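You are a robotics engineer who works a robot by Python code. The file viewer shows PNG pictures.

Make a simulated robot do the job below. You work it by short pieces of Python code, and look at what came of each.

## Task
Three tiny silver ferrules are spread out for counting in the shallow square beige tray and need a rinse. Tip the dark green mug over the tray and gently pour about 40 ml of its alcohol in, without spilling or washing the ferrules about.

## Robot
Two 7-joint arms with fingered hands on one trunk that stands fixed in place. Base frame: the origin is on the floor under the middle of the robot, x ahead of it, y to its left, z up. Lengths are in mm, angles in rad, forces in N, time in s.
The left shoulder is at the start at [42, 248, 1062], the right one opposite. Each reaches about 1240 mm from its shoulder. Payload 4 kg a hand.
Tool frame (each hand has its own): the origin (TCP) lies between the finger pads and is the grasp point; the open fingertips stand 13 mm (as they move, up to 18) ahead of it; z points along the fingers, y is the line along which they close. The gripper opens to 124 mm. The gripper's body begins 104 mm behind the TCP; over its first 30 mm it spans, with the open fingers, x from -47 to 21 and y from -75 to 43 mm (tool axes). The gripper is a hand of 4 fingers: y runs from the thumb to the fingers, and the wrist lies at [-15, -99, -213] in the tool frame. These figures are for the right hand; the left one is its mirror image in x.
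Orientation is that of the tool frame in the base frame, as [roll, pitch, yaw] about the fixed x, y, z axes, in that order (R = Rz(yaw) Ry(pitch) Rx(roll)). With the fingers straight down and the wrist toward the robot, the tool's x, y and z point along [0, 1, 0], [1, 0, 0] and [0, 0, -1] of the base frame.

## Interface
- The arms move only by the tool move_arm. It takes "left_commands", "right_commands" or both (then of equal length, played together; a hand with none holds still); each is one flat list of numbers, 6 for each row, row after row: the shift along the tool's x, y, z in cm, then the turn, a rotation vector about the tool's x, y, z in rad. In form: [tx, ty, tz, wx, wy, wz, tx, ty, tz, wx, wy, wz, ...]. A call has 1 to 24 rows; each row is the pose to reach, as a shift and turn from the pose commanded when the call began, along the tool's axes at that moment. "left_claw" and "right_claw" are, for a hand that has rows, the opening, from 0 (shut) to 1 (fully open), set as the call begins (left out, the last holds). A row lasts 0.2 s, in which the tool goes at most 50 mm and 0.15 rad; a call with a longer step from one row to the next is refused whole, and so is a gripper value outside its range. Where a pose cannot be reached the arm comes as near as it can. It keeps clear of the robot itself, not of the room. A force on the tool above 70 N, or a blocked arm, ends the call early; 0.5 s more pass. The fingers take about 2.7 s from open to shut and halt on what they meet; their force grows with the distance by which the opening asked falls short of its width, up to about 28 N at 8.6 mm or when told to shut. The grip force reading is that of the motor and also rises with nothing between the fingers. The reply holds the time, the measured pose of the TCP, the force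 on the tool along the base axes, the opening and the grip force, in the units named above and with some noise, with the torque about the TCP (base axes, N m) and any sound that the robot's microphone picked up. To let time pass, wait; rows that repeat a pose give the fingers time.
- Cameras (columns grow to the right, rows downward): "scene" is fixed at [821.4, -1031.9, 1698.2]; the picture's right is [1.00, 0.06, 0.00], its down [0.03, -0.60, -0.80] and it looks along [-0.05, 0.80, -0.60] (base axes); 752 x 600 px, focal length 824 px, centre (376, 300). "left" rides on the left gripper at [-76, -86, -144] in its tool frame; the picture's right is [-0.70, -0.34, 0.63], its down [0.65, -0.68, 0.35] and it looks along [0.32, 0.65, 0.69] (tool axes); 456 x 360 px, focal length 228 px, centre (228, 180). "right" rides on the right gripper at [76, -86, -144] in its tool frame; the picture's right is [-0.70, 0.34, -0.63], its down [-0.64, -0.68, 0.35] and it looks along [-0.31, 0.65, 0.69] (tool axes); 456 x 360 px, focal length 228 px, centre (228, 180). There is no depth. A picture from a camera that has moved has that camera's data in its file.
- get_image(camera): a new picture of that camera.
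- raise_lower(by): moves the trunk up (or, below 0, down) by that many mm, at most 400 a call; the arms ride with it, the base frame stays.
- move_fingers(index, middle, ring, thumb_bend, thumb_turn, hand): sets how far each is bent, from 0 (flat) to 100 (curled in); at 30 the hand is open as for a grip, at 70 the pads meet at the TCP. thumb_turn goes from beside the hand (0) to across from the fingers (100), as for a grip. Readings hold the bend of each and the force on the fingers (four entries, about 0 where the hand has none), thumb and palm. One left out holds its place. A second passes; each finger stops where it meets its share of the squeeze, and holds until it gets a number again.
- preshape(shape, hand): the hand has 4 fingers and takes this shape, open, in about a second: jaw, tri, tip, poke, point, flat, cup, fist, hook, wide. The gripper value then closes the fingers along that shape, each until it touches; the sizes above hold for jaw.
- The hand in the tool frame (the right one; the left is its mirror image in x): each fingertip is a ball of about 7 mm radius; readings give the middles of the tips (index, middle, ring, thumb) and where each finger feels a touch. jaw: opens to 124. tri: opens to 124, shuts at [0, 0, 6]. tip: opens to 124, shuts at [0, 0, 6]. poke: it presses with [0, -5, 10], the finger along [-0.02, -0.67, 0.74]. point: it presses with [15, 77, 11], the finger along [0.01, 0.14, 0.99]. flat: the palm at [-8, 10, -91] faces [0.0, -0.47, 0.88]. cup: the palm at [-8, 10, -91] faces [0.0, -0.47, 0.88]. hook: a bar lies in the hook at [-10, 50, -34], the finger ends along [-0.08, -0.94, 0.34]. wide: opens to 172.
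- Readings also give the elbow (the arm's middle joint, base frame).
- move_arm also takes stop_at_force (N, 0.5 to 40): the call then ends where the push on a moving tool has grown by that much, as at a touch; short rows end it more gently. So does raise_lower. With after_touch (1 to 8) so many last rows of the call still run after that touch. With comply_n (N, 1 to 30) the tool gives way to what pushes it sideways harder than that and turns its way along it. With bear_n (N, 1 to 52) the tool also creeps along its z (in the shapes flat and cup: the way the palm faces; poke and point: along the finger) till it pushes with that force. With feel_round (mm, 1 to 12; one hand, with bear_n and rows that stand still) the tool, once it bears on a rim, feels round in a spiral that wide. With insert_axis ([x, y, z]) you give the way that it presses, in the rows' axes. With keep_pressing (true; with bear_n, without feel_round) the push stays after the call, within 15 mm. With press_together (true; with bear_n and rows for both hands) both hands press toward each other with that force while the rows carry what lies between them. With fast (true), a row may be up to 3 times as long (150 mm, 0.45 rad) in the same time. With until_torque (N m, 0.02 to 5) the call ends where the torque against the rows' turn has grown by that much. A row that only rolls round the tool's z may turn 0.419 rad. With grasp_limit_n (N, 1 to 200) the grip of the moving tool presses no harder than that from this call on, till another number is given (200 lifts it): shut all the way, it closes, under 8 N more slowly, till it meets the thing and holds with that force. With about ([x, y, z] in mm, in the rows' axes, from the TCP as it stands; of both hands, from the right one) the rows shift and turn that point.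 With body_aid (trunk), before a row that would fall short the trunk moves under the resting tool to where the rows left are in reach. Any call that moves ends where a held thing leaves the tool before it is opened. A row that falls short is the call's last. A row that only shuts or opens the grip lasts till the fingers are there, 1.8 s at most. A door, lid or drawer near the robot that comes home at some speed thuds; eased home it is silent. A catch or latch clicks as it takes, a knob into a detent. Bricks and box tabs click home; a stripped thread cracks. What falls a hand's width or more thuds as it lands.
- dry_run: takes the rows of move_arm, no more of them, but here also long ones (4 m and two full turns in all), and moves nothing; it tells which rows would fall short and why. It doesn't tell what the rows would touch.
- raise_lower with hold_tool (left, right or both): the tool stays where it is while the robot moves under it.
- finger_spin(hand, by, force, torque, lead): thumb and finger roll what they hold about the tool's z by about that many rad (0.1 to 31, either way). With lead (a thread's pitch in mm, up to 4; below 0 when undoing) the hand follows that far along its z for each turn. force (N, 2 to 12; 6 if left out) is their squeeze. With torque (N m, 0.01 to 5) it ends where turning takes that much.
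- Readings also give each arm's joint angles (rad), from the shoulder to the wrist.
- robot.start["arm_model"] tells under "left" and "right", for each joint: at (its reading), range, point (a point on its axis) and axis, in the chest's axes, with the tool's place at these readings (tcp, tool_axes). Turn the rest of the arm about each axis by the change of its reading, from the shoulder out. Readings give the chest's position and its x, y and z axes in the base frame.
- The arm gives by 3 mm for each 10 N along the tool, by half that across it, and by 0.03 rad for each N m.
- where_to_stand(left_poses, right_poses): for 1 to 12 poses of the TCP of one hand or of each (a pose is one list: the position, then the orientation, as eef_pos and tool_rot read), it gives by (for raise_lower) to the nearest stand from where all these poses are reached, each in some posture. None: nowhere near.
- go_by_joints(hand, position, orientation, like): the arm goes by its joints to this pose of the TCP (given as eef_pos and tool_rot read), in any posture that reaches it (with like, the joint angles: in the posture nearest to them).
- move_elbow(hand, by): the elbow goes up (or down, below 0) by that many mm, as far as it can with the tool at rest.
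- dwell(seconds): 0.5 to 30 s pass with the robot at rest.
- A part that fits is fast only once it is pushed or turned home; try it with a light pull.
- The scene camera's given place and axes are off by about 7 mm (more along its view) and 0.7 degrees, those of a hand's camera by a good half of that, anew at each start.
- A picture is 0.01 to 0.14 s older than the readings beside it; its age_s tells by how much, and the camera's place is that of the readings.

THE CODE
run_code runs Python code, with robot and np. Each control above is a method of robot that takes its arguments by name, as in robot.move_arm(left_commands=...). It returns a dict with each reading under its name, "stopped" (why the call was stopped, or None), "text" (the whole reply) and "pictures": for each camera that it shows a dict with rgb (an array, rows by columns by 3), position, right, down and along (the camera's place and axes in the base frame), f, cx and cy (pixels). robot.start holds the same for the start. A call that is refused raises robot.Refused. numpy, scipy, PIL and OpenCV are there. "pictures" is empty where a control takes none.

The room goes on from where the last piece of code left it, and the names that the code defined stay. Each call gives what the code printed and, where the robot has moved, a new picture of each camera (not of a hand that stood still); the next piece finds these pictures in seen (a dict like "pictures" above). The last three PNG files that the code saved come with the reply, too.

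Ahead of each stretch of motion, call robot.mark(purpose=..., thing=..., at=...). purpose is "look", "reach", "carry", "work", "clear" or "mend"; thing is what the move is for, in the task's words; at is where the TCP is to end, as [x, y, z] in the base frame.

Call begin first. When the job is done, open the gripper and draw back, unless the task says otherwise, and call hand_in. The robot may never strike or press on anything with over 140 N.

Request:
begin()

```text
The code runs in /workdir/runs/start0.
t: 0.0
left_eef_pos: [704.6, 206.6, 1041.4]
left_tool_rot: [-3.14, -0.001, 1.571]
left_ft_force: [0.8, 0.6, 0.7]
left_torque: [0.01, -0.01, 0.0]
left_width: 123.7
left_gripper_force: 0.1
left_shape: jaw
left_bend: [30.0, 30.0, 30.0, 30.0, 98.0]
left_finger forces: [0.0, 0.1, 0.1, 0.0, 0.0, 0.0]
left_fingertips: [[-7.6, 69.2, 5.3], [9.5, 69.1, 4.3], [25.4, 70.6, -0.5], [0.4, -69.3, 0.7]]
left_joint angles: [1.569, 0.803, -0.946, 2.023, 1.086, -1.777, 0.997]
left_elbow: [424.1, 603.5, 1023.5]
right_eef_pos: [553.0, -390.4, 1012.6]
right_tool_rot: [-3.139, 0.0, 1.571]
right_ft_force: [-0.2, -0.5, 0.0]
right_torque: [-0.02, -0.01, 0.01]
right_width: 123.7
right_gripper_force: 0.0
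right_shape: jaw
right_bend: [30.0, 30.0, 30.0, 30.0, 98.0]
right_finger forces: [0.1, 0.1, 0.0, 0.0, 0.1, 0.1]
right_fingertips: [[7.9, 68.7, 4.7], [-9.0, 69.5, 5.0], [-26.6, 70.3, -0.9], [0.1, -69.0, 1.0]]
right_joint angles: [1.026, 1.196, -0.325, 2.32, 1.244, -1.758, 0.82]
right_elbow: [219.2, -730.2, 961.4]
trunk travel left (down, up): [-225.0, 253.0]
chest position: [6.8, -0.7, 1066.6]
chest axes: [[0.9875, 0.0, -0.1576], [0.0002, 1.0, 0.0012], [0.1576, -0.0012, 0.9875]]
at 0 s; pictures: scene, right, left
```

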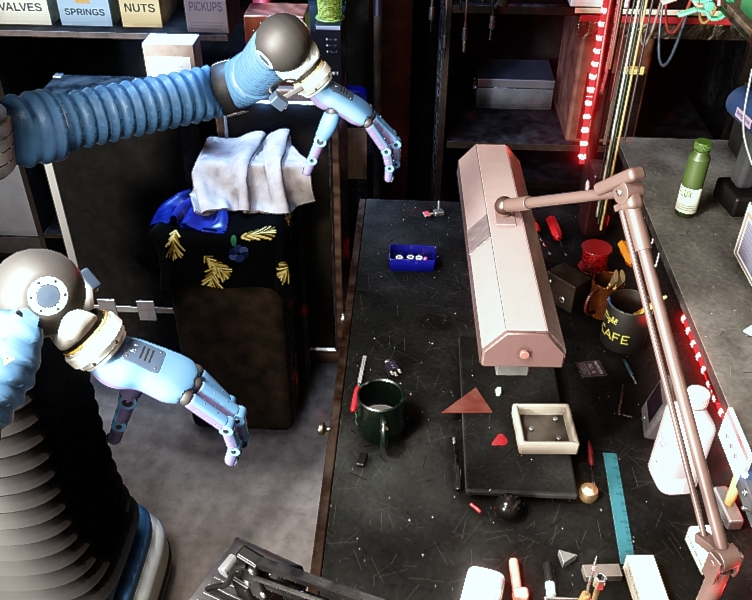

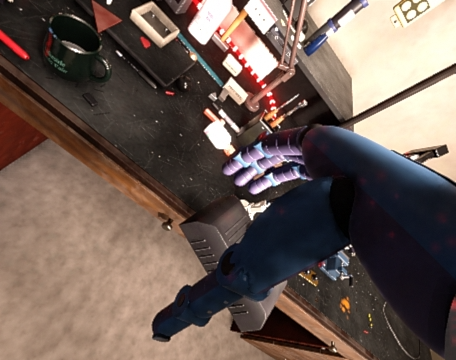

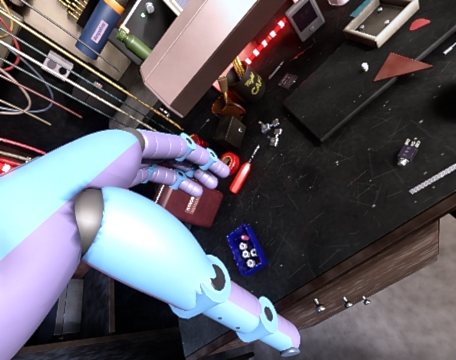

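```python
from PIL import Image
import json
P=robot.start['pictures']
for k,v in P.items():
    print(k,{a:(np.round(b,4).tolist() if a!='rgb' else b.shape) for a,b in v.items()})
def crop(p,box,s,name):
    im=Image.fromarray(p['rgb']).crop(box)
    im=im.resize((im.width*s,im.height*s),Image.BICUBIC); im.save(name)
crop(P['scene'],(330,340,620,520),4,'a.png')
crop(P['right'],(0,0,230,150),5,'b.png')
crop(P['left'],(280,0,456,120),6,'c.png')
print(robot.start['arm_model'])
print(robot.start.keys())
```

```text
scene {'position': [821.4, -1031.9, 1698.2], 'right': [0.9983, 0.0576, 0.0], 'down': [0.0346, -0.5988, -0.8002], 'along': [-0.0461, 0.7989, -0.5998], 'f': 824.2, 'cx': 376.0, 'cy': 300.0, 'age_s': 0.095, 'rgb': (600, 752, 3)}
right {'position': [466.7, -314.8, 1156.6], 'right': [0.338, -0.6967, 0.6327], 'down': [-0.6816, -0.6447, -0.3458], 'along': [0.6489, -0.3144, -0.6928], 'f': 228.5, 'cx': 228.0, 'cy': 180.0, 'age_s': 0.069, 'rgb': (360, 456, 3)}
left {'position': [619.6, 128.9, 1187.1], 'right': [-0.3382, -0.694, -0.6356], 'down': [-0.6824, 0.6461, -0.3421], 'along': [0.648, 0.318, -0.6921], 'f': 228.5, 'cx': 228.0, 'cy': 180.0, 'age_s': 0.084, 'rgb': (360, 456, 3)}
{'left': {'at': [1.56835, 0.80355, -0.94632, 2.02336, 1.08542, -1.77675, 0.99571], 'range': [[-1.15192, 2.96706], [-0.40143, 2.56563], [-2.56563, 2.56563], [0.03491, 2.51327], [-2.86234, 2.86234], [-2.00713, 2.00713], [-3.00197, 3.00197]], 'point': [[34.8, 164.0, 1.2], [34.8, 249.3, 1.1], [143.2, 361.6, 1.3], [417.2, 602.9, 23.0], [483.1, 491.6, 113.4], [555.0, 223.7, 285.5], [594.8, 223.6, 247.5]], 'axis': [[-0.0002, -1.0, 0.0011], [-0.0023, 0.0011, 1.0], [-0.6943, -0.7197, -0.0008], [0.4227, -0.4069, -0.8098], [-0.2202, 0.8206, -0.5273], [-0.5804, -0.5447, -0.6053], [-0.7224, 0.0012, 0.6915]],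 'slides': [False, False, False, False, False, False, False], 'tcp': [687.1, 208.4, 91.0], 'tool_axes': [[0.0001, 1.0, -0.0016], [0.987, 0.0001, 0.1608], [0.1608, -0.0016, -0.987]]}, 'right': {'at': [1.02678, 1.1959, -0.32463, 2.32024, 1.24425, -1.75737, 0.82083], 'range': [[-1.15192, 2.96706], [-0.40143, 2.56563], [-2.56563, 2.56563], [0.03491, 2.51327], [-2.86234, 2.86234], [-2.00713, 2.00713], [-3.00197, 3.00197]], 'point': [[34.8, -161.5, 1.6], [34.7, -246.8, 1.7], [83.7, -392.0, -27.5], [225.1, -726.6, -71.4], [302.5, -638.0, 33.9], [409.9, -403.0, 233.4], [449.6, -403.0, 195.4]], 'axis': [[-0.0002, -1.0, 0.0011], [-0.5136, -0.0009, -0.858], [0.314, -0.9308, -0.187], [-0.593, -0.3461, 0.727], [0.3289, 0.72, 0.611], [0.5059, -0.6807, 0.5298], [0.7225, -0.0011, -0.6913]], 'slides': [False, False, False, False, False, False, False], 'tcp': [542.0, -388.3, 38.9], 'tool_axes': [[0.0, 1.0, -0.0016], [0.987, 0.0003, 0.161], [0.161, -0.0016, -0.987]]}}
dict_keys(['stopped', 'text', 't', 'left_eef_pos', 'left_tool_rot', 'left_ft_force', 'left_torque', 'left_width', 'left_gripper_force', 'left_shape', 'left_bend', 'left_finger forces', 'left_fingertips', 'left_joint angles', 'left_elbow', 'right_eef_pos', 'right_tool_rot', 'right_ft_force', 'right_torque', 'right_width', 'right_gripper_force', 'right_shape', 'right_bend', 'right_finger forces', 'right_fingertips', 'right_joint angles', 'right_elbow', 'trunk travel left (down, up)', 'chest position', 'chest axes', 'pictures', 'arm_model'])
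at 0 s; pictures: a.png, b.png, c.png
```

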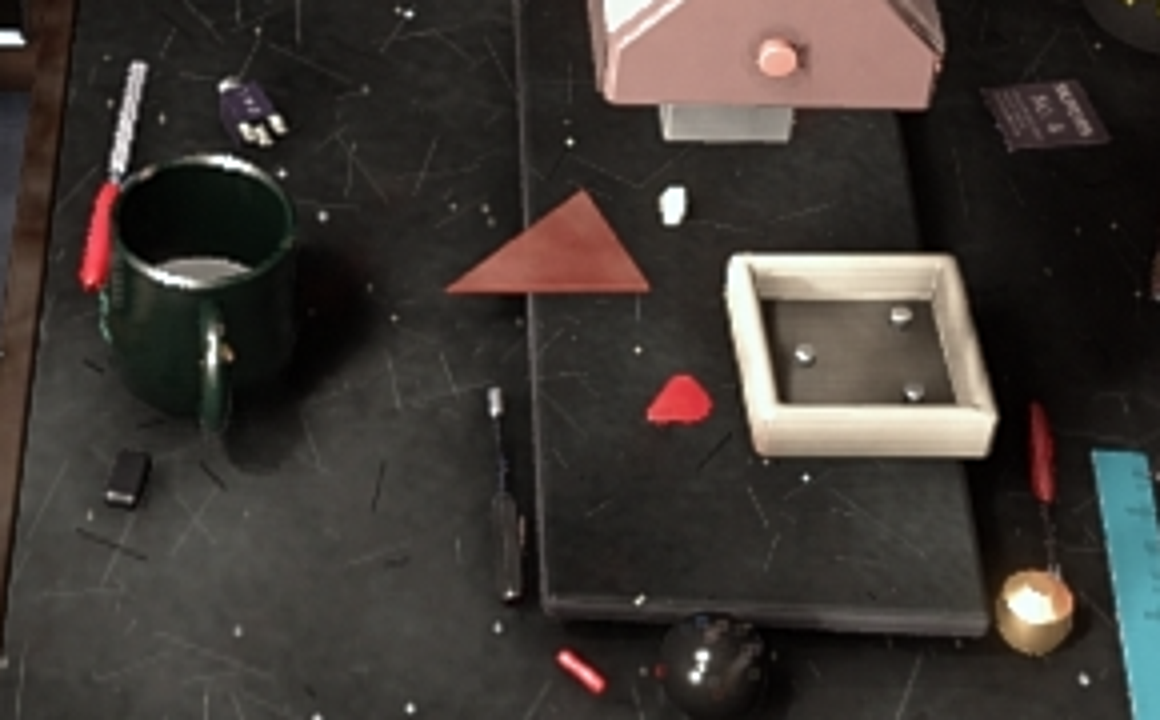

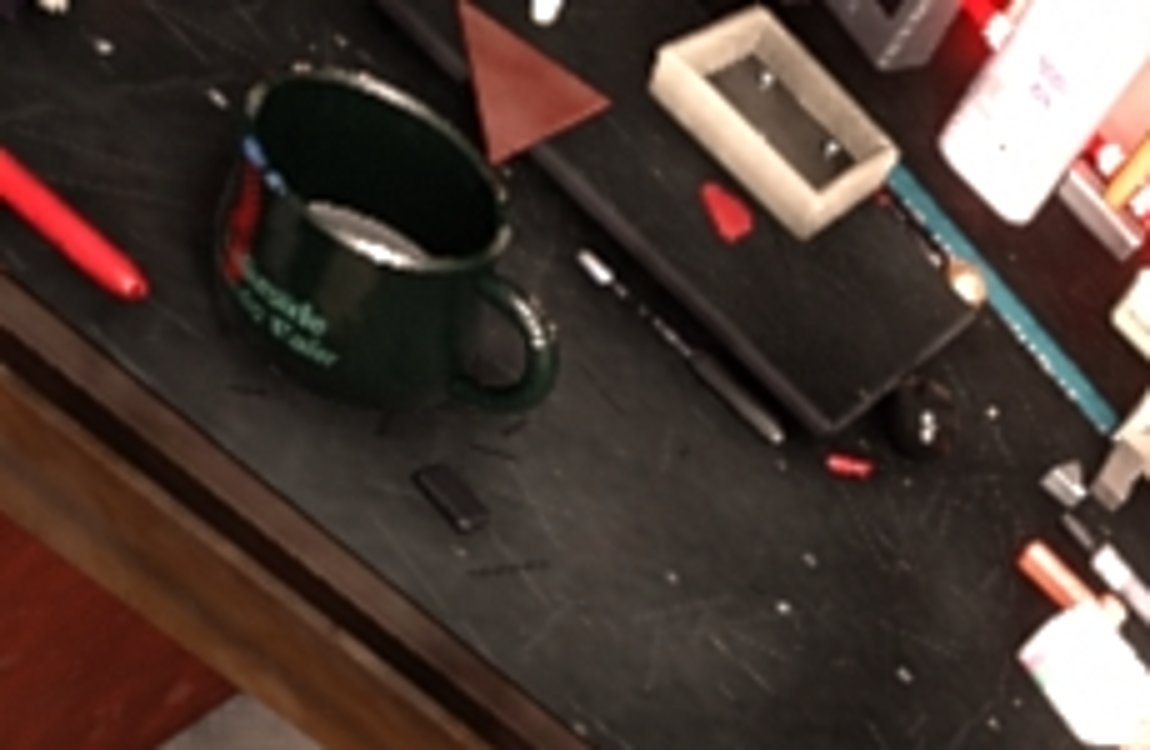

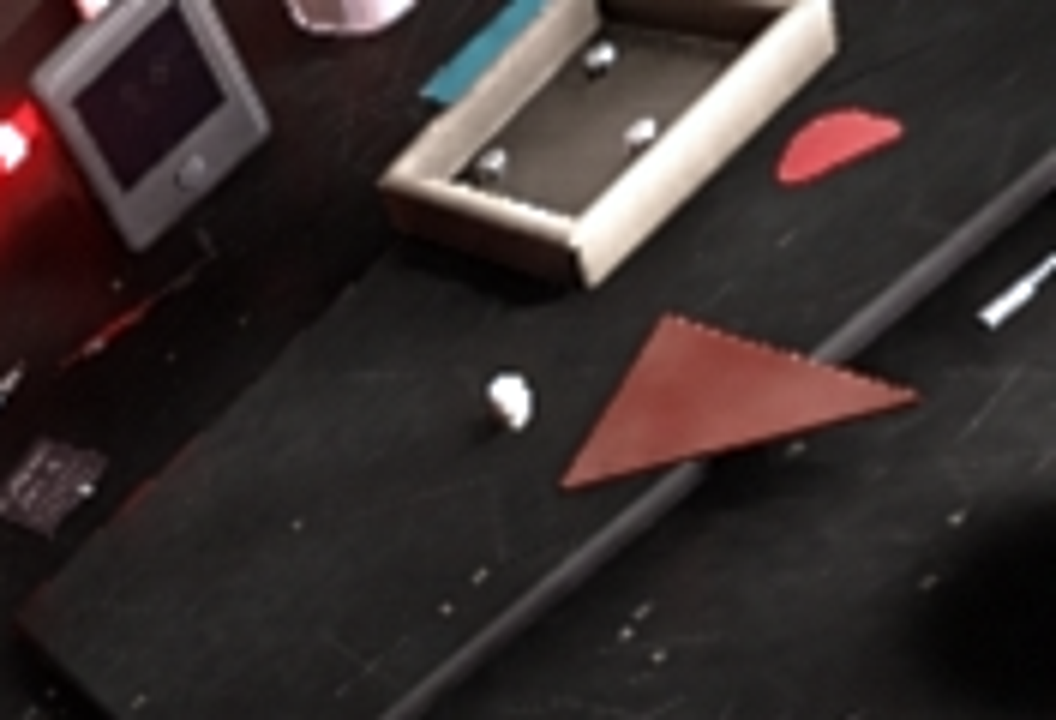

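```python
def ray(p,u,v):
    d=np.array(p['along'])+np.array(p['right'])*(u-p['cx'])/p['f']+np.array(p['down'])*(v-p['cy'])/p['f']
    return np.array(p['position'],float),d/np.linalg.norm(d)
def proj(p,X):
    X=np.atleast_2d(X)-np.array(p['position'])
    z=X@np.array(p['along'])
    return np.c_[p['cx']+p['f']*(X@np.array(p['right']))/z,p['cy']+p['f']*(X@np.array(p['down']))/z]
def tri(obs):
    A=np.zeros((3,3));b=np.zeros(3)
    rs=[ray(p,*uv) for p,uv in obs]
    for o,d in rs:
        M=np.eye(3)-np.outer(d,d);A+=M;b+=M@o
    X=np.linalg.solve(A,b)
    return X,[round(float(np.linalg.norm(np.cross(X-o,d))),1) for o,d in rs]
def onz(p,uv,z):
    o,d=ray(p,*uv);return o+d*(z-o[2])/d[2]
S=lambda u,v:(P['scene'],(330+u/4,340+v/4))
R_=lambda u,v:(P['right'],(u/5,v/5))
L_=lambda u,v:(P['left'],(280+u/6,v/6))
pts={'triA':[S(447,292),R_(492,163),L_(918,398)],
'triB':[S(583,189),R_(462,0),L_(562,488)],
'triC':[S(650,290),R_(609,102),L_(668,315)],
'tray-+':[S(730,256),R_(660,48),L_(574,232)],
'tray++':[S(953,255),R_(760,7),L_(380,183)],
'tray+-':[S(997,412),R_(896,153)],
'tray--':[S(752,412),R_(812,205)],
'tray--bot':[S(757,455),R_(805,238)],
'fer1':[S(901,316),R_(766,78),L_(490,163)],
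'fer2':[S(913,391),R_(832,149),L_(598,57)],
'fer3':[S(805,354),L_(640,131)],
'pick':[S(680,402),R_(726,212),L_(835,143)],
'white':[S(673,204),R_(545,8),L_(510,400)],
'red':[S(581,671),R_(850,466)],
'blk':[S(128,478),R_(450,497)],
'sdtip':[S(495,402),R_(595,266),L_(1005,308)],
'boardcorner':[S(545,600),R_(825,420)],
'mugrimc':[S(204,222),R_(378,168)],
'redhandle':[S(92,287),R_(143,293)],
}
for k,o in pts.items():
    X,e=tri(o);print(k,X.round(1),e)
crop(P['scene'],(420,100,752,420),3,'a.png')
crop(P['left'],(0,0,456,360),3,'b.png')
crop(P['right'],(0,0,456,360),3,'c.png')
```

```text
triA [869.5 -98.  785.3] [4.2, 5.6, 3.1]
triB [924.6 -38.4 787. ] [3.7, 5.1, 2.5]
triC [948.2 -93.1 786.3] [4.6, 6.4, 3.4]
tray-+ [977.9 -92.  806.4] [5.2, 7.6, 5.4]
tray++ [1063.8  -86.7  804.8] [4.2, 6.7, 4.2]
tray+- [1073.7 -164.2  797.5] [2.2, 2.2]
tray-- [ 983.5 -168.4  798.3] [3.6, 3.6]
tray--bot [ 987.2 -171.9  779.7] [3.9, 3.9]
fer1 [1042.4 -110.6  794.2] [4.1, 6.7, 4.5]
fer2 [1042.2 -151.2  794.8] [3.7, 6.2, 4.3]
fer3 [1005.7 -138.3  795.1] [0.8, 0.8]
pick [ 955.7 -151.8  785.3] [4.6, 6.9, 4.2]
white [959.5 -50.7 790.9] [3.1, 5.7, 4.1]
red [ 920.5 -257.5  754.9] [3.2, 3.2]
blk [ 752.2 -177.   756. ] [2.8, 2.8]
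sdtip [ 887.9 -137.9  766.1] [4.1, 5.6, 3.0]
boardcorner [ 907.5 -240.   774. ] [4.8, 4.8]
mugrimc [ 777.1 -113.2  831. ] [3.4, 3.4]
redhandle [730.7 -81.3 761.9] [3.0, 3.0]
at 0 s; pictures: a.png, b.png, c.png
```

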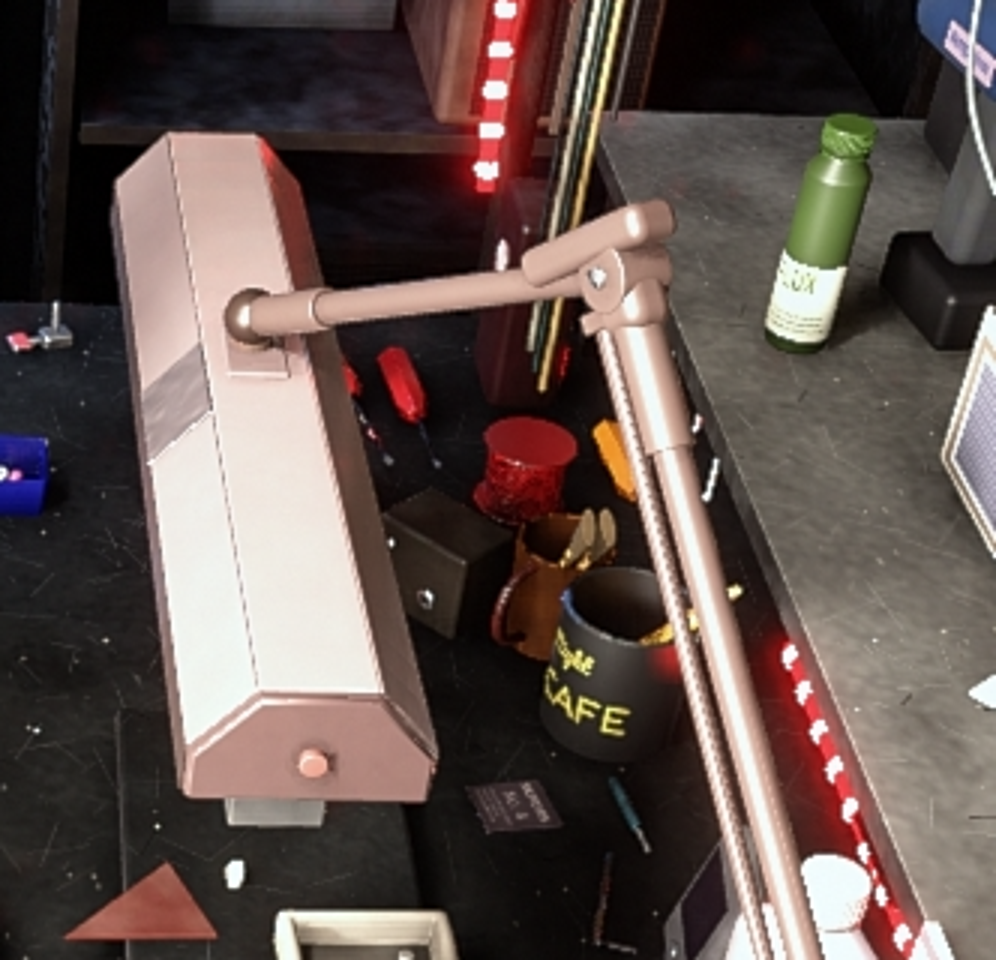

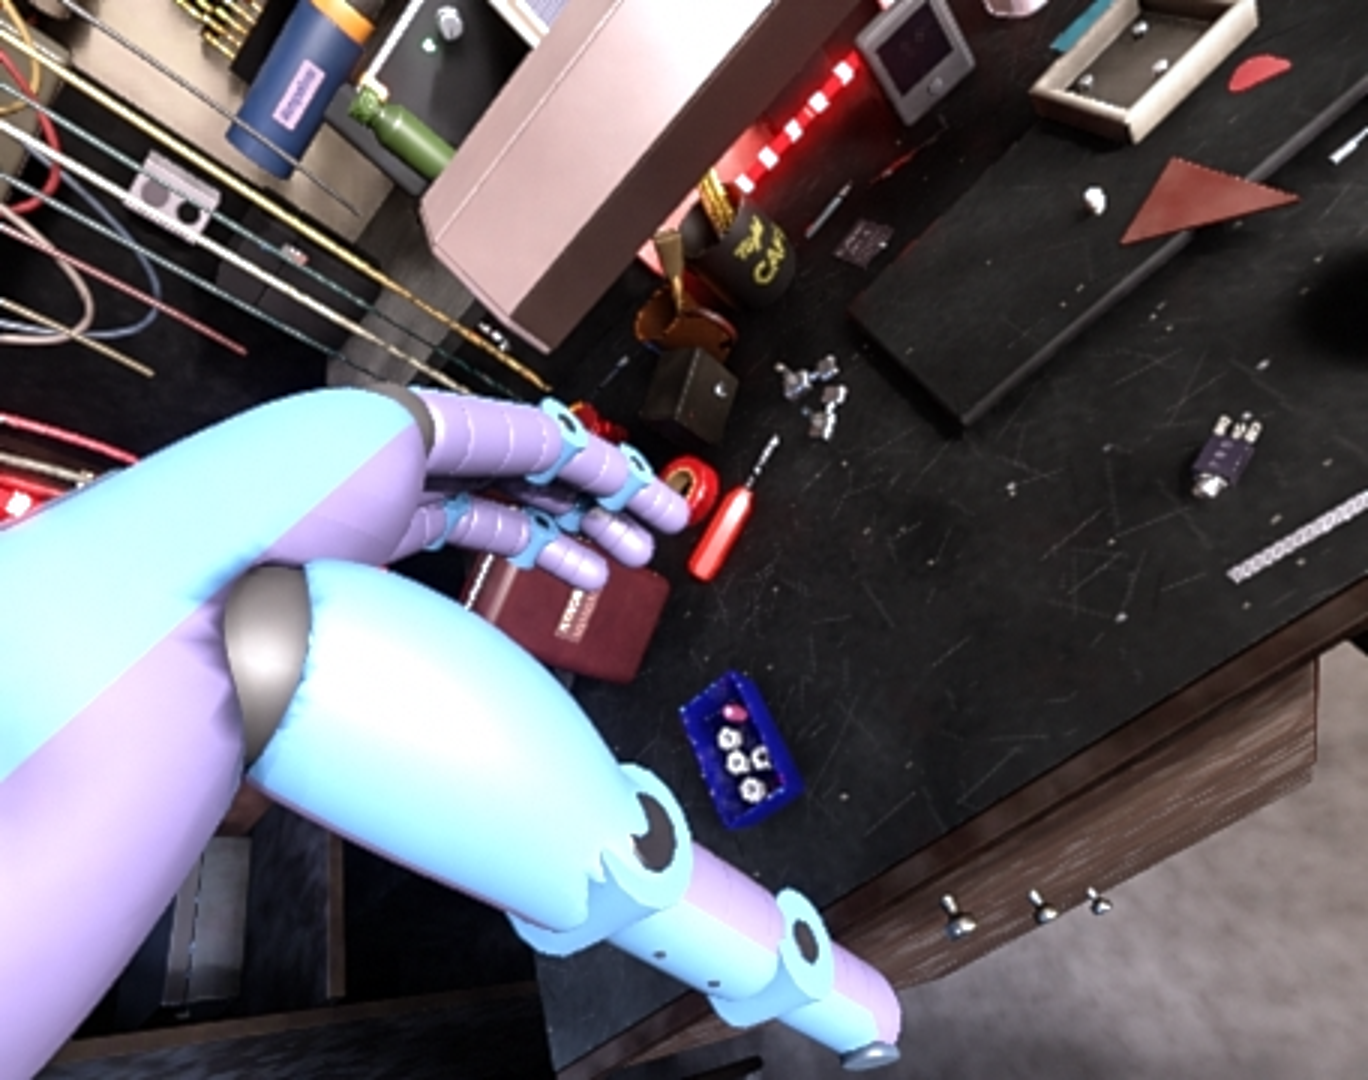

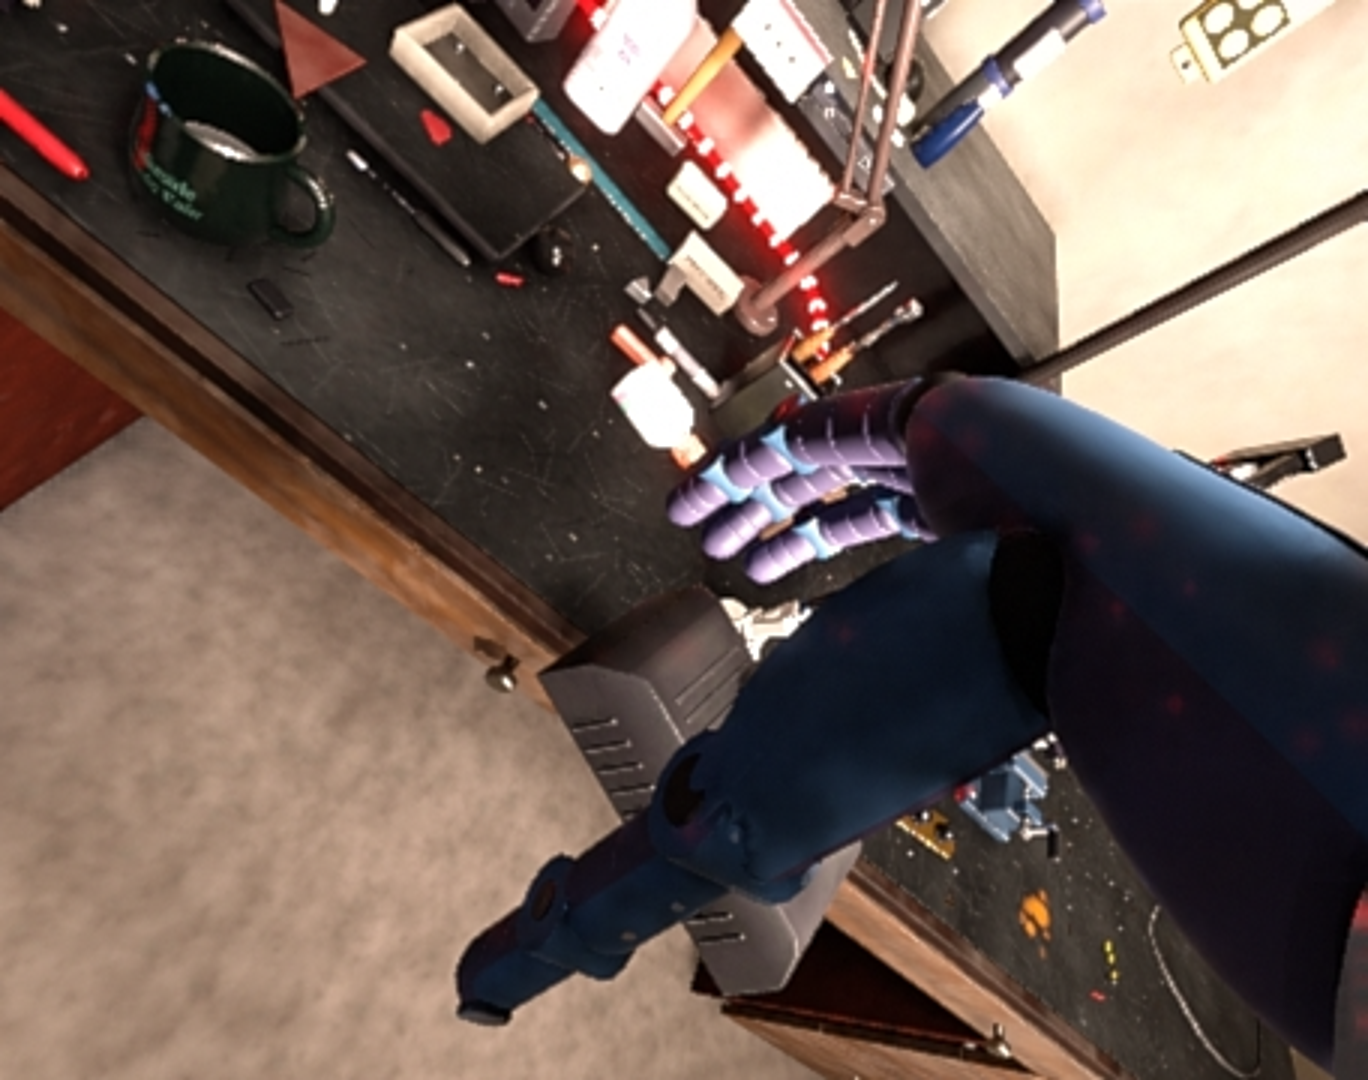

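```python
def avg(cam,n=8):
    ps=[robot.get_image(camera=cam)['pictures'][cam] for _ in range(n)]
    p=dict(ps[-1]);p['rgb']=np.mean([q['rgb'].astype(float) for q in ps],0)
    for k in ['position','right','down','along']:
        p[k]=np.mean([q[k] for q in ps],0)
    return p
def crop(p,box,s,name,g=1.0):
    a=(np.clip(p['rgb']/255.,0,1)**g*255).astype(np.uint8)
    im=Image.fromarray(a).crop(box)
    im=im.resize((im.width*s,im.height*s),Image.BICUBIC); im.save(name)
A={c:avg(c) for c in ['scene','left','right']}
for c in A: print(A[c]['position'],A[c]['along'])
crop(A['scene'],(340,365,430,465),10,'a.png',0.55)
crop(A['right'],(30,0,130,100),10,'b.png',0.55)
crop(A['scene'],(500,390,600,470),10,'c.png',0.9)
```

```text
[  821.4 -1031.9  1698.2] [-0.0461  0.7989 -0.5998]
[ 619.6  128.9 1187.1] [ 0.648   0.318  -0.6921]
[ 466.7 -314.8 1156.6] [ 0.6489 -0.3144 -0.6928]
at 0 s; pictures: a.png, b.png, c.png
```

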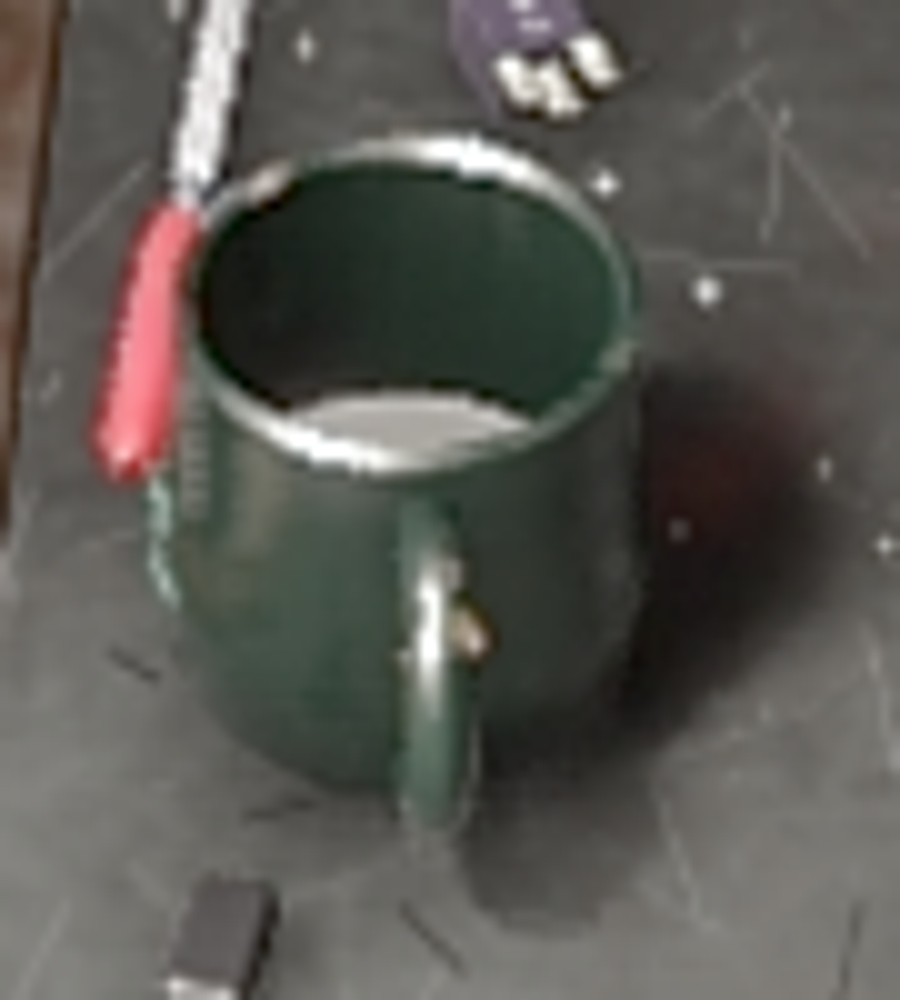

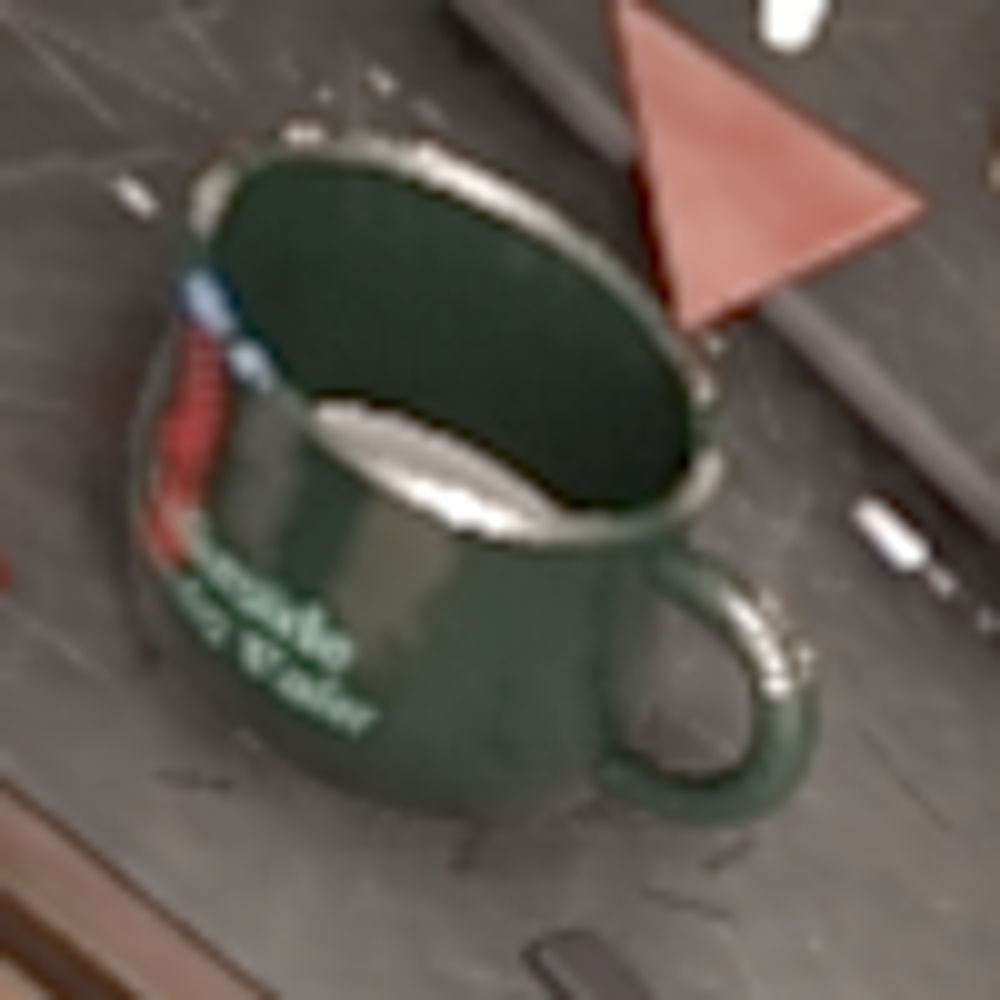

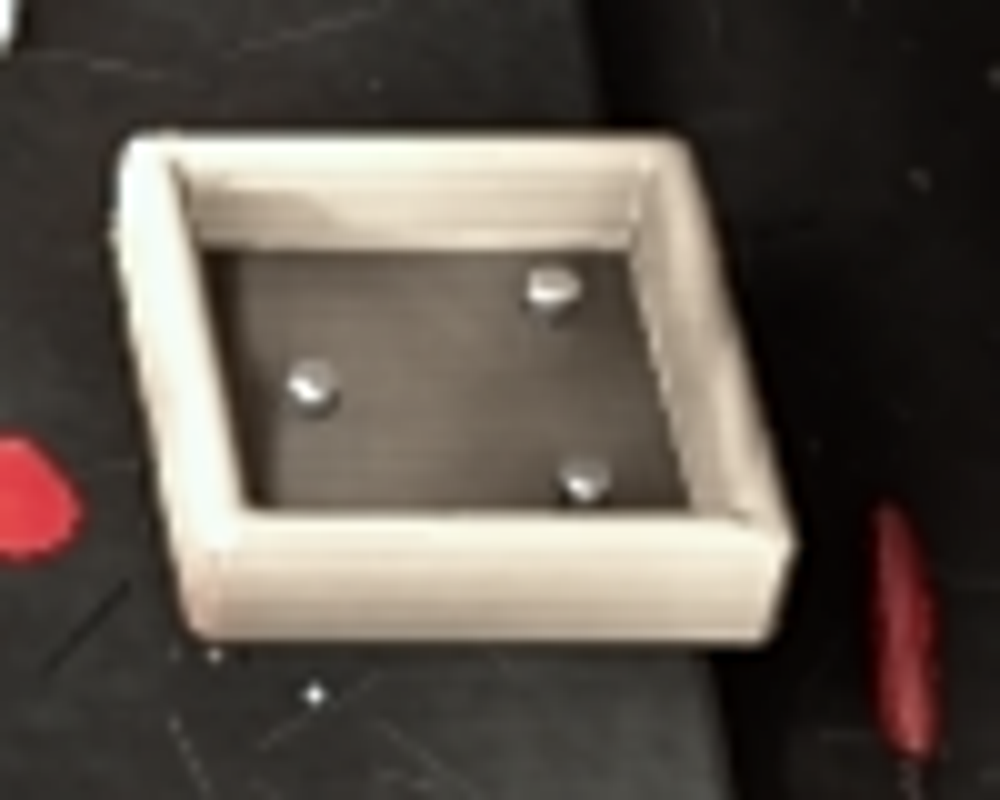

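```python
from scipy.spatial.transform import Rotation as Rot
from scipy.optimize import least_squares
from PIL import ImageDraw
st=robot.start
def pose(r,h): return np.array(r[h+'_eef_pos'],float),Rot.from_euler('xyz',r[h+'_tool_rot']).as_matrix()
def over(p,box,s,name,Xs=(),g=1.0,lines=()):
    a=(np.clip(p['rgb']/255.,0,1)**g*255).astype(np.uint8)
    im=Image.fromarray(a).crop(box)
    im=im.resize((im.width*s,im.height*s),Image.BICUBIC)
    d=ImageDraw.Draw(im)
    for X in Xs:
        u,v=(proj(p,X)[0]-box[:2])*s
        d.ellipse([u-3,v-3,u+3,v+3],outline=(255,255,0))
    for L in lines:
        q=(proj(p,L)-box[:2])*s
        d.line([tuple(x) for x in q],fill=(255,0,255))
    if name: im.save(name)
    return im
tips={}
for h in ['left','right']:
    p,R=pose(st,h); tips[h]=[p+R@np.array(t) for t in st[h+'_fingertips']]
    print(h,np.round(tips[h],1), proj(A['scene'],np.array(tips[h])).round(1), proj(A[h],np.array(tips[h])).round(1))
a=over(A['scene'],(290,130,420,200),8,None,tips['left'],0.8)
b=over(A['scene'],(95,400,260,480),8,None,tips['right'],0.6)
im=Image.new('RGB',(1320,1200));im.paste(a,(0,0));im.paste(b,(0,560));im.save('a.png')
over(A['right'],(130,130,300,360),5,'b.png',tips['right'],0.7)
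over(A['left'],(160,130,330,360),5,'c.png',tips['left'],1)
```

```text
left [[ 773.8  199.  1036. ]
 [ 773.7  216.1 1037. ]
 [ 775.2  232.  1041.8]
 [ 635.3  207.  1040.8]] [[389.9 175.5]
 [390.3 170.2]
 [391.6 163.3]
 [308.3 168.5]] [[223.2 171.7]
 [211.  182.5]
 [196.9 189.9]
 [284.1 330.6]]
right [[ 621.7 -382.5 1007.7]
 [ 622.5 -399.4 1007.4]
 [ 623.3 -417.  1013.3]
 [ 484.  -390.3 1011.8]] [[234.3 437.1]
 [232.1 448.3]
 [229.2 456.5]
 [113.  434.5]] [[233.4 169.3]
 [245.  179.9]
 [260.8 188.5]
 [172.  326.9]]
at 0 s; pictures: a.png, b.png, c.png
```

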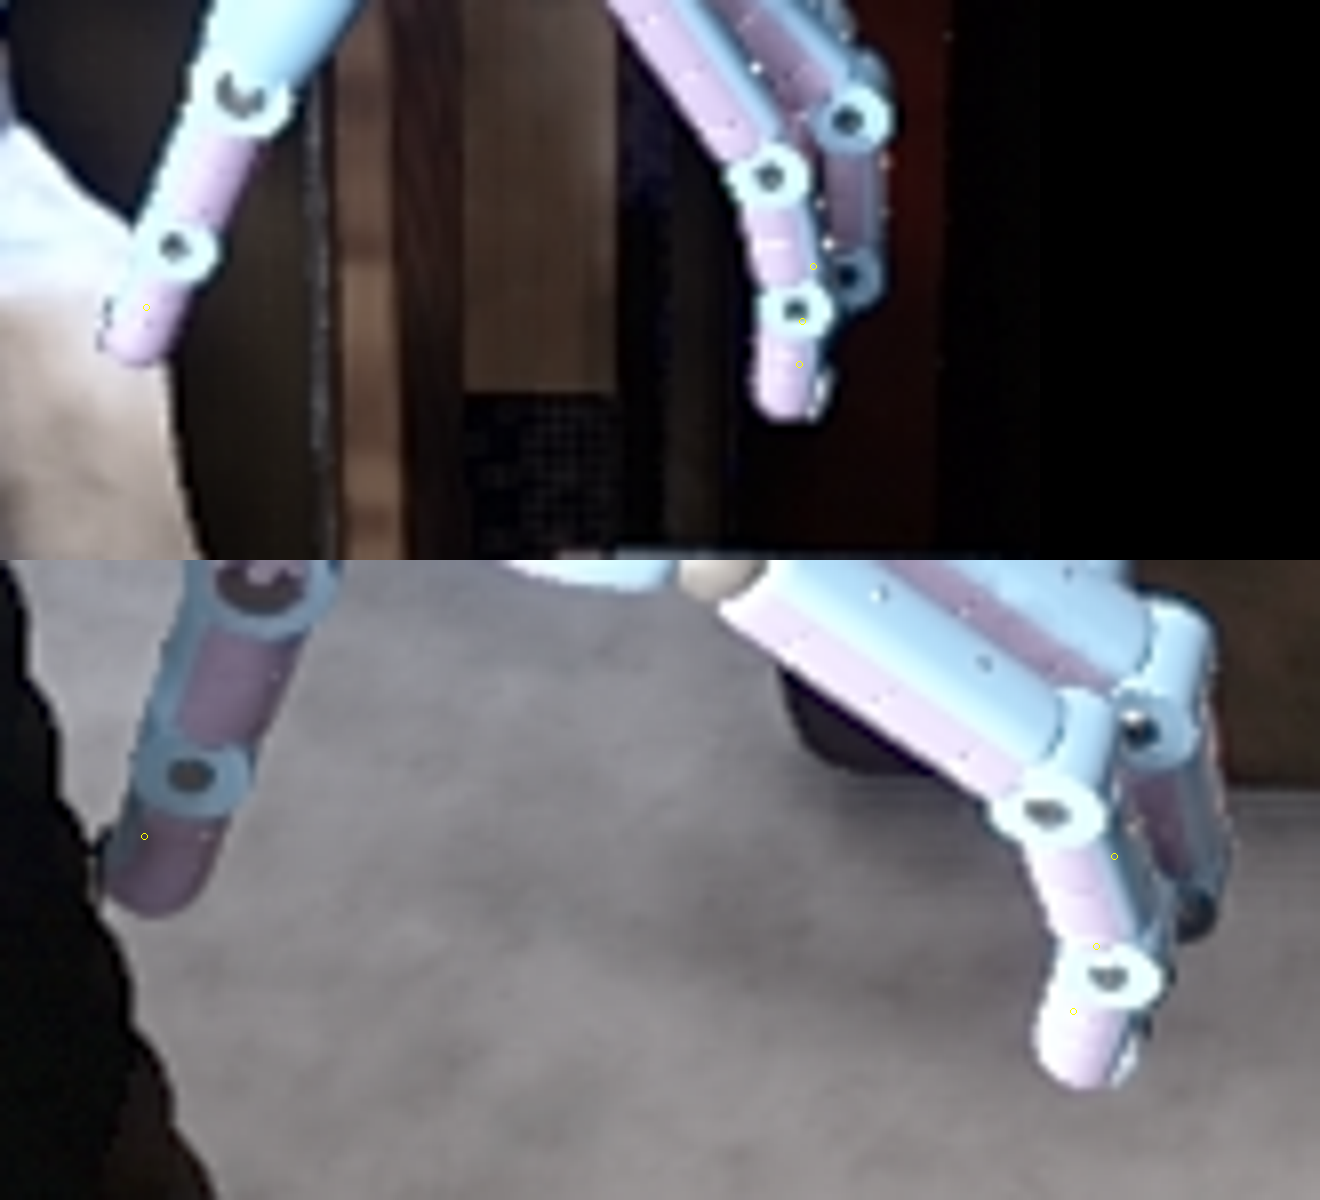

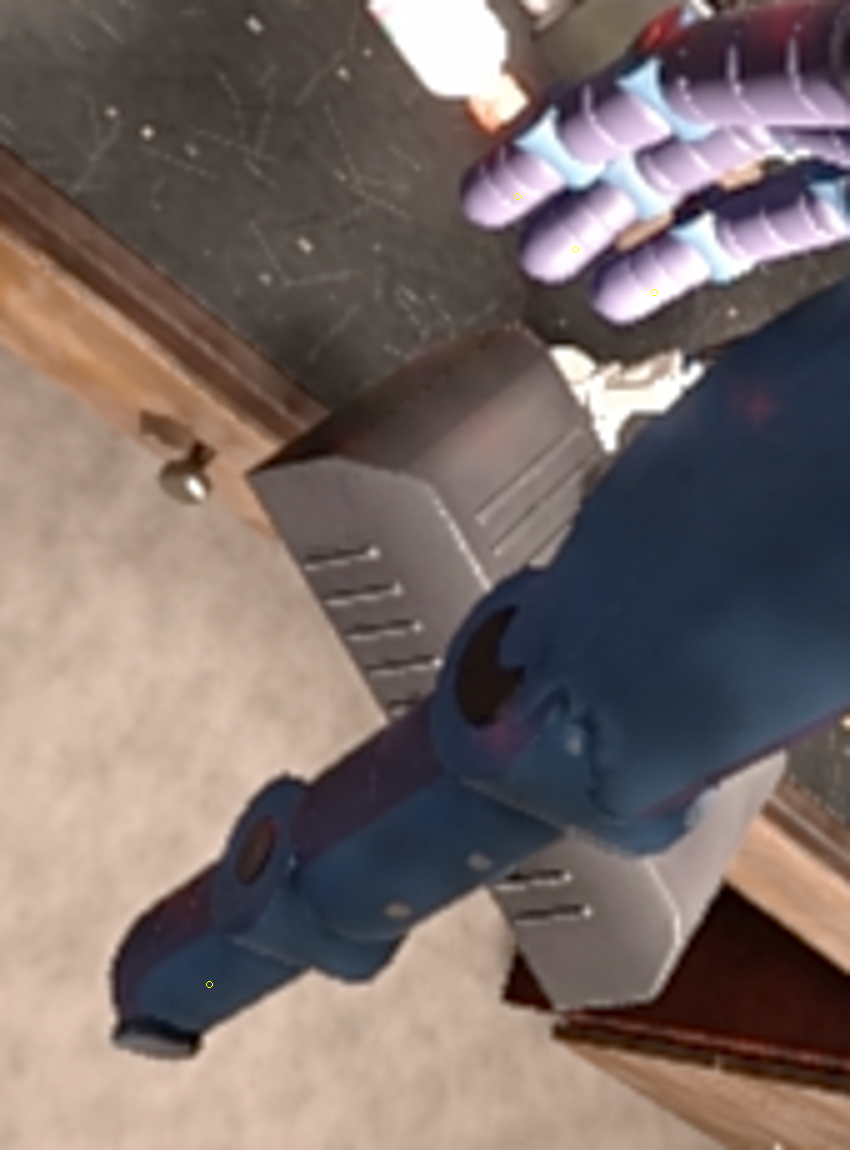

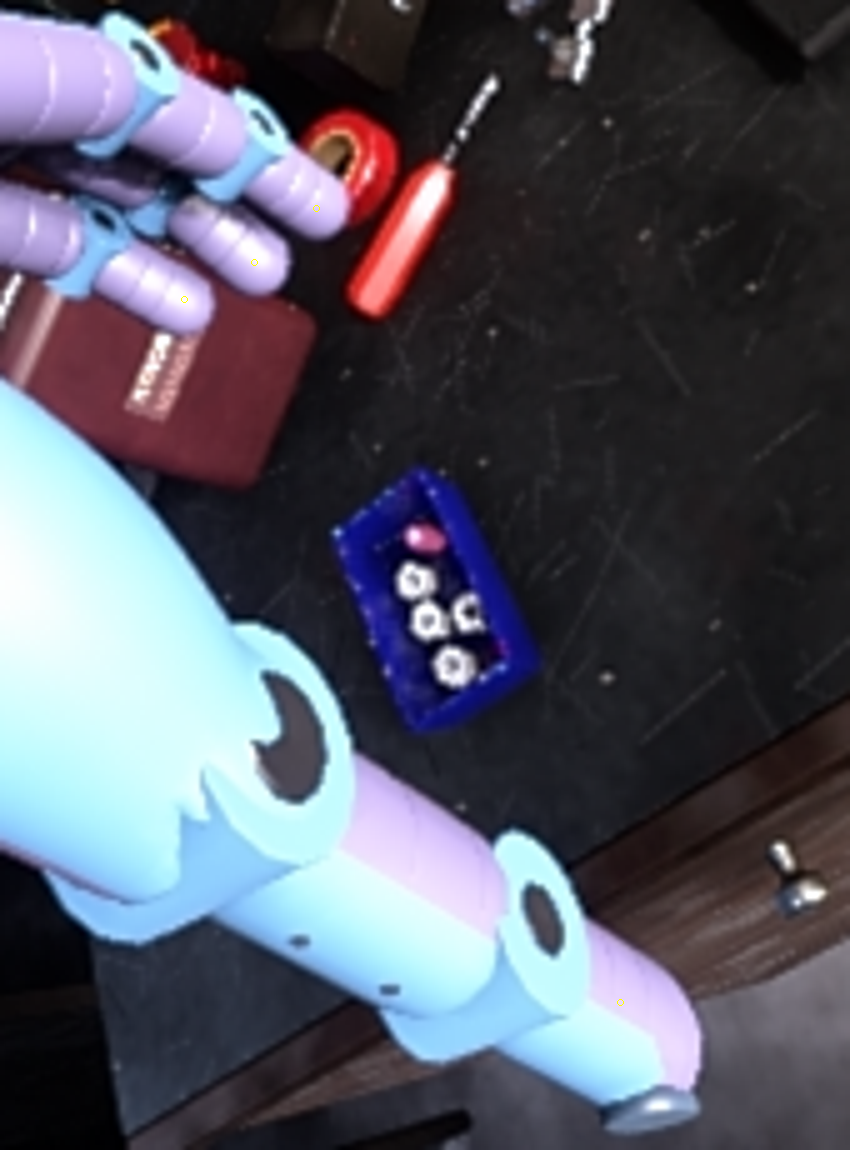

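```python
crop(A['left'],(250,0,456,200),6,'a.png',0.6)
crop(A['right'],(0,0,230,160),6,'b.png',0.6)
crop(A['scene'],(330,320,620,560),5,'c.png',0.6)
S3=lambda u,v:(P['scene'],(420+u/3,100+v/3))
L3=lambda u,v:(P['left'],(u/3,v/3))
R3=lambda u,v:(P['right'],(u/3,v/3))
for o in [[S3(167,133),L3(432,243)],[S3(115,180),L3(510,315)],[S3(112,225),L3(548,350)],[S3(258,135),L3(418,205)]]:
    print(tri(o))
```

```text
(array([ 913.74216245,  207.97956409, 1097.61436199]), [4.3, 4.3])
(array([ 887.30327344,  206.72893011, 1067.36238879]), [2.8, 2.8])
(array([ 888.40824487,  209.16650799, 1041.25295418]), [5.7, 5.7])
(array([ 963.29519385,  210.92601998, 1096.79530773]), [4.7, 4.7])
at 0 s; pictures: a.png, b.png, c.png
```

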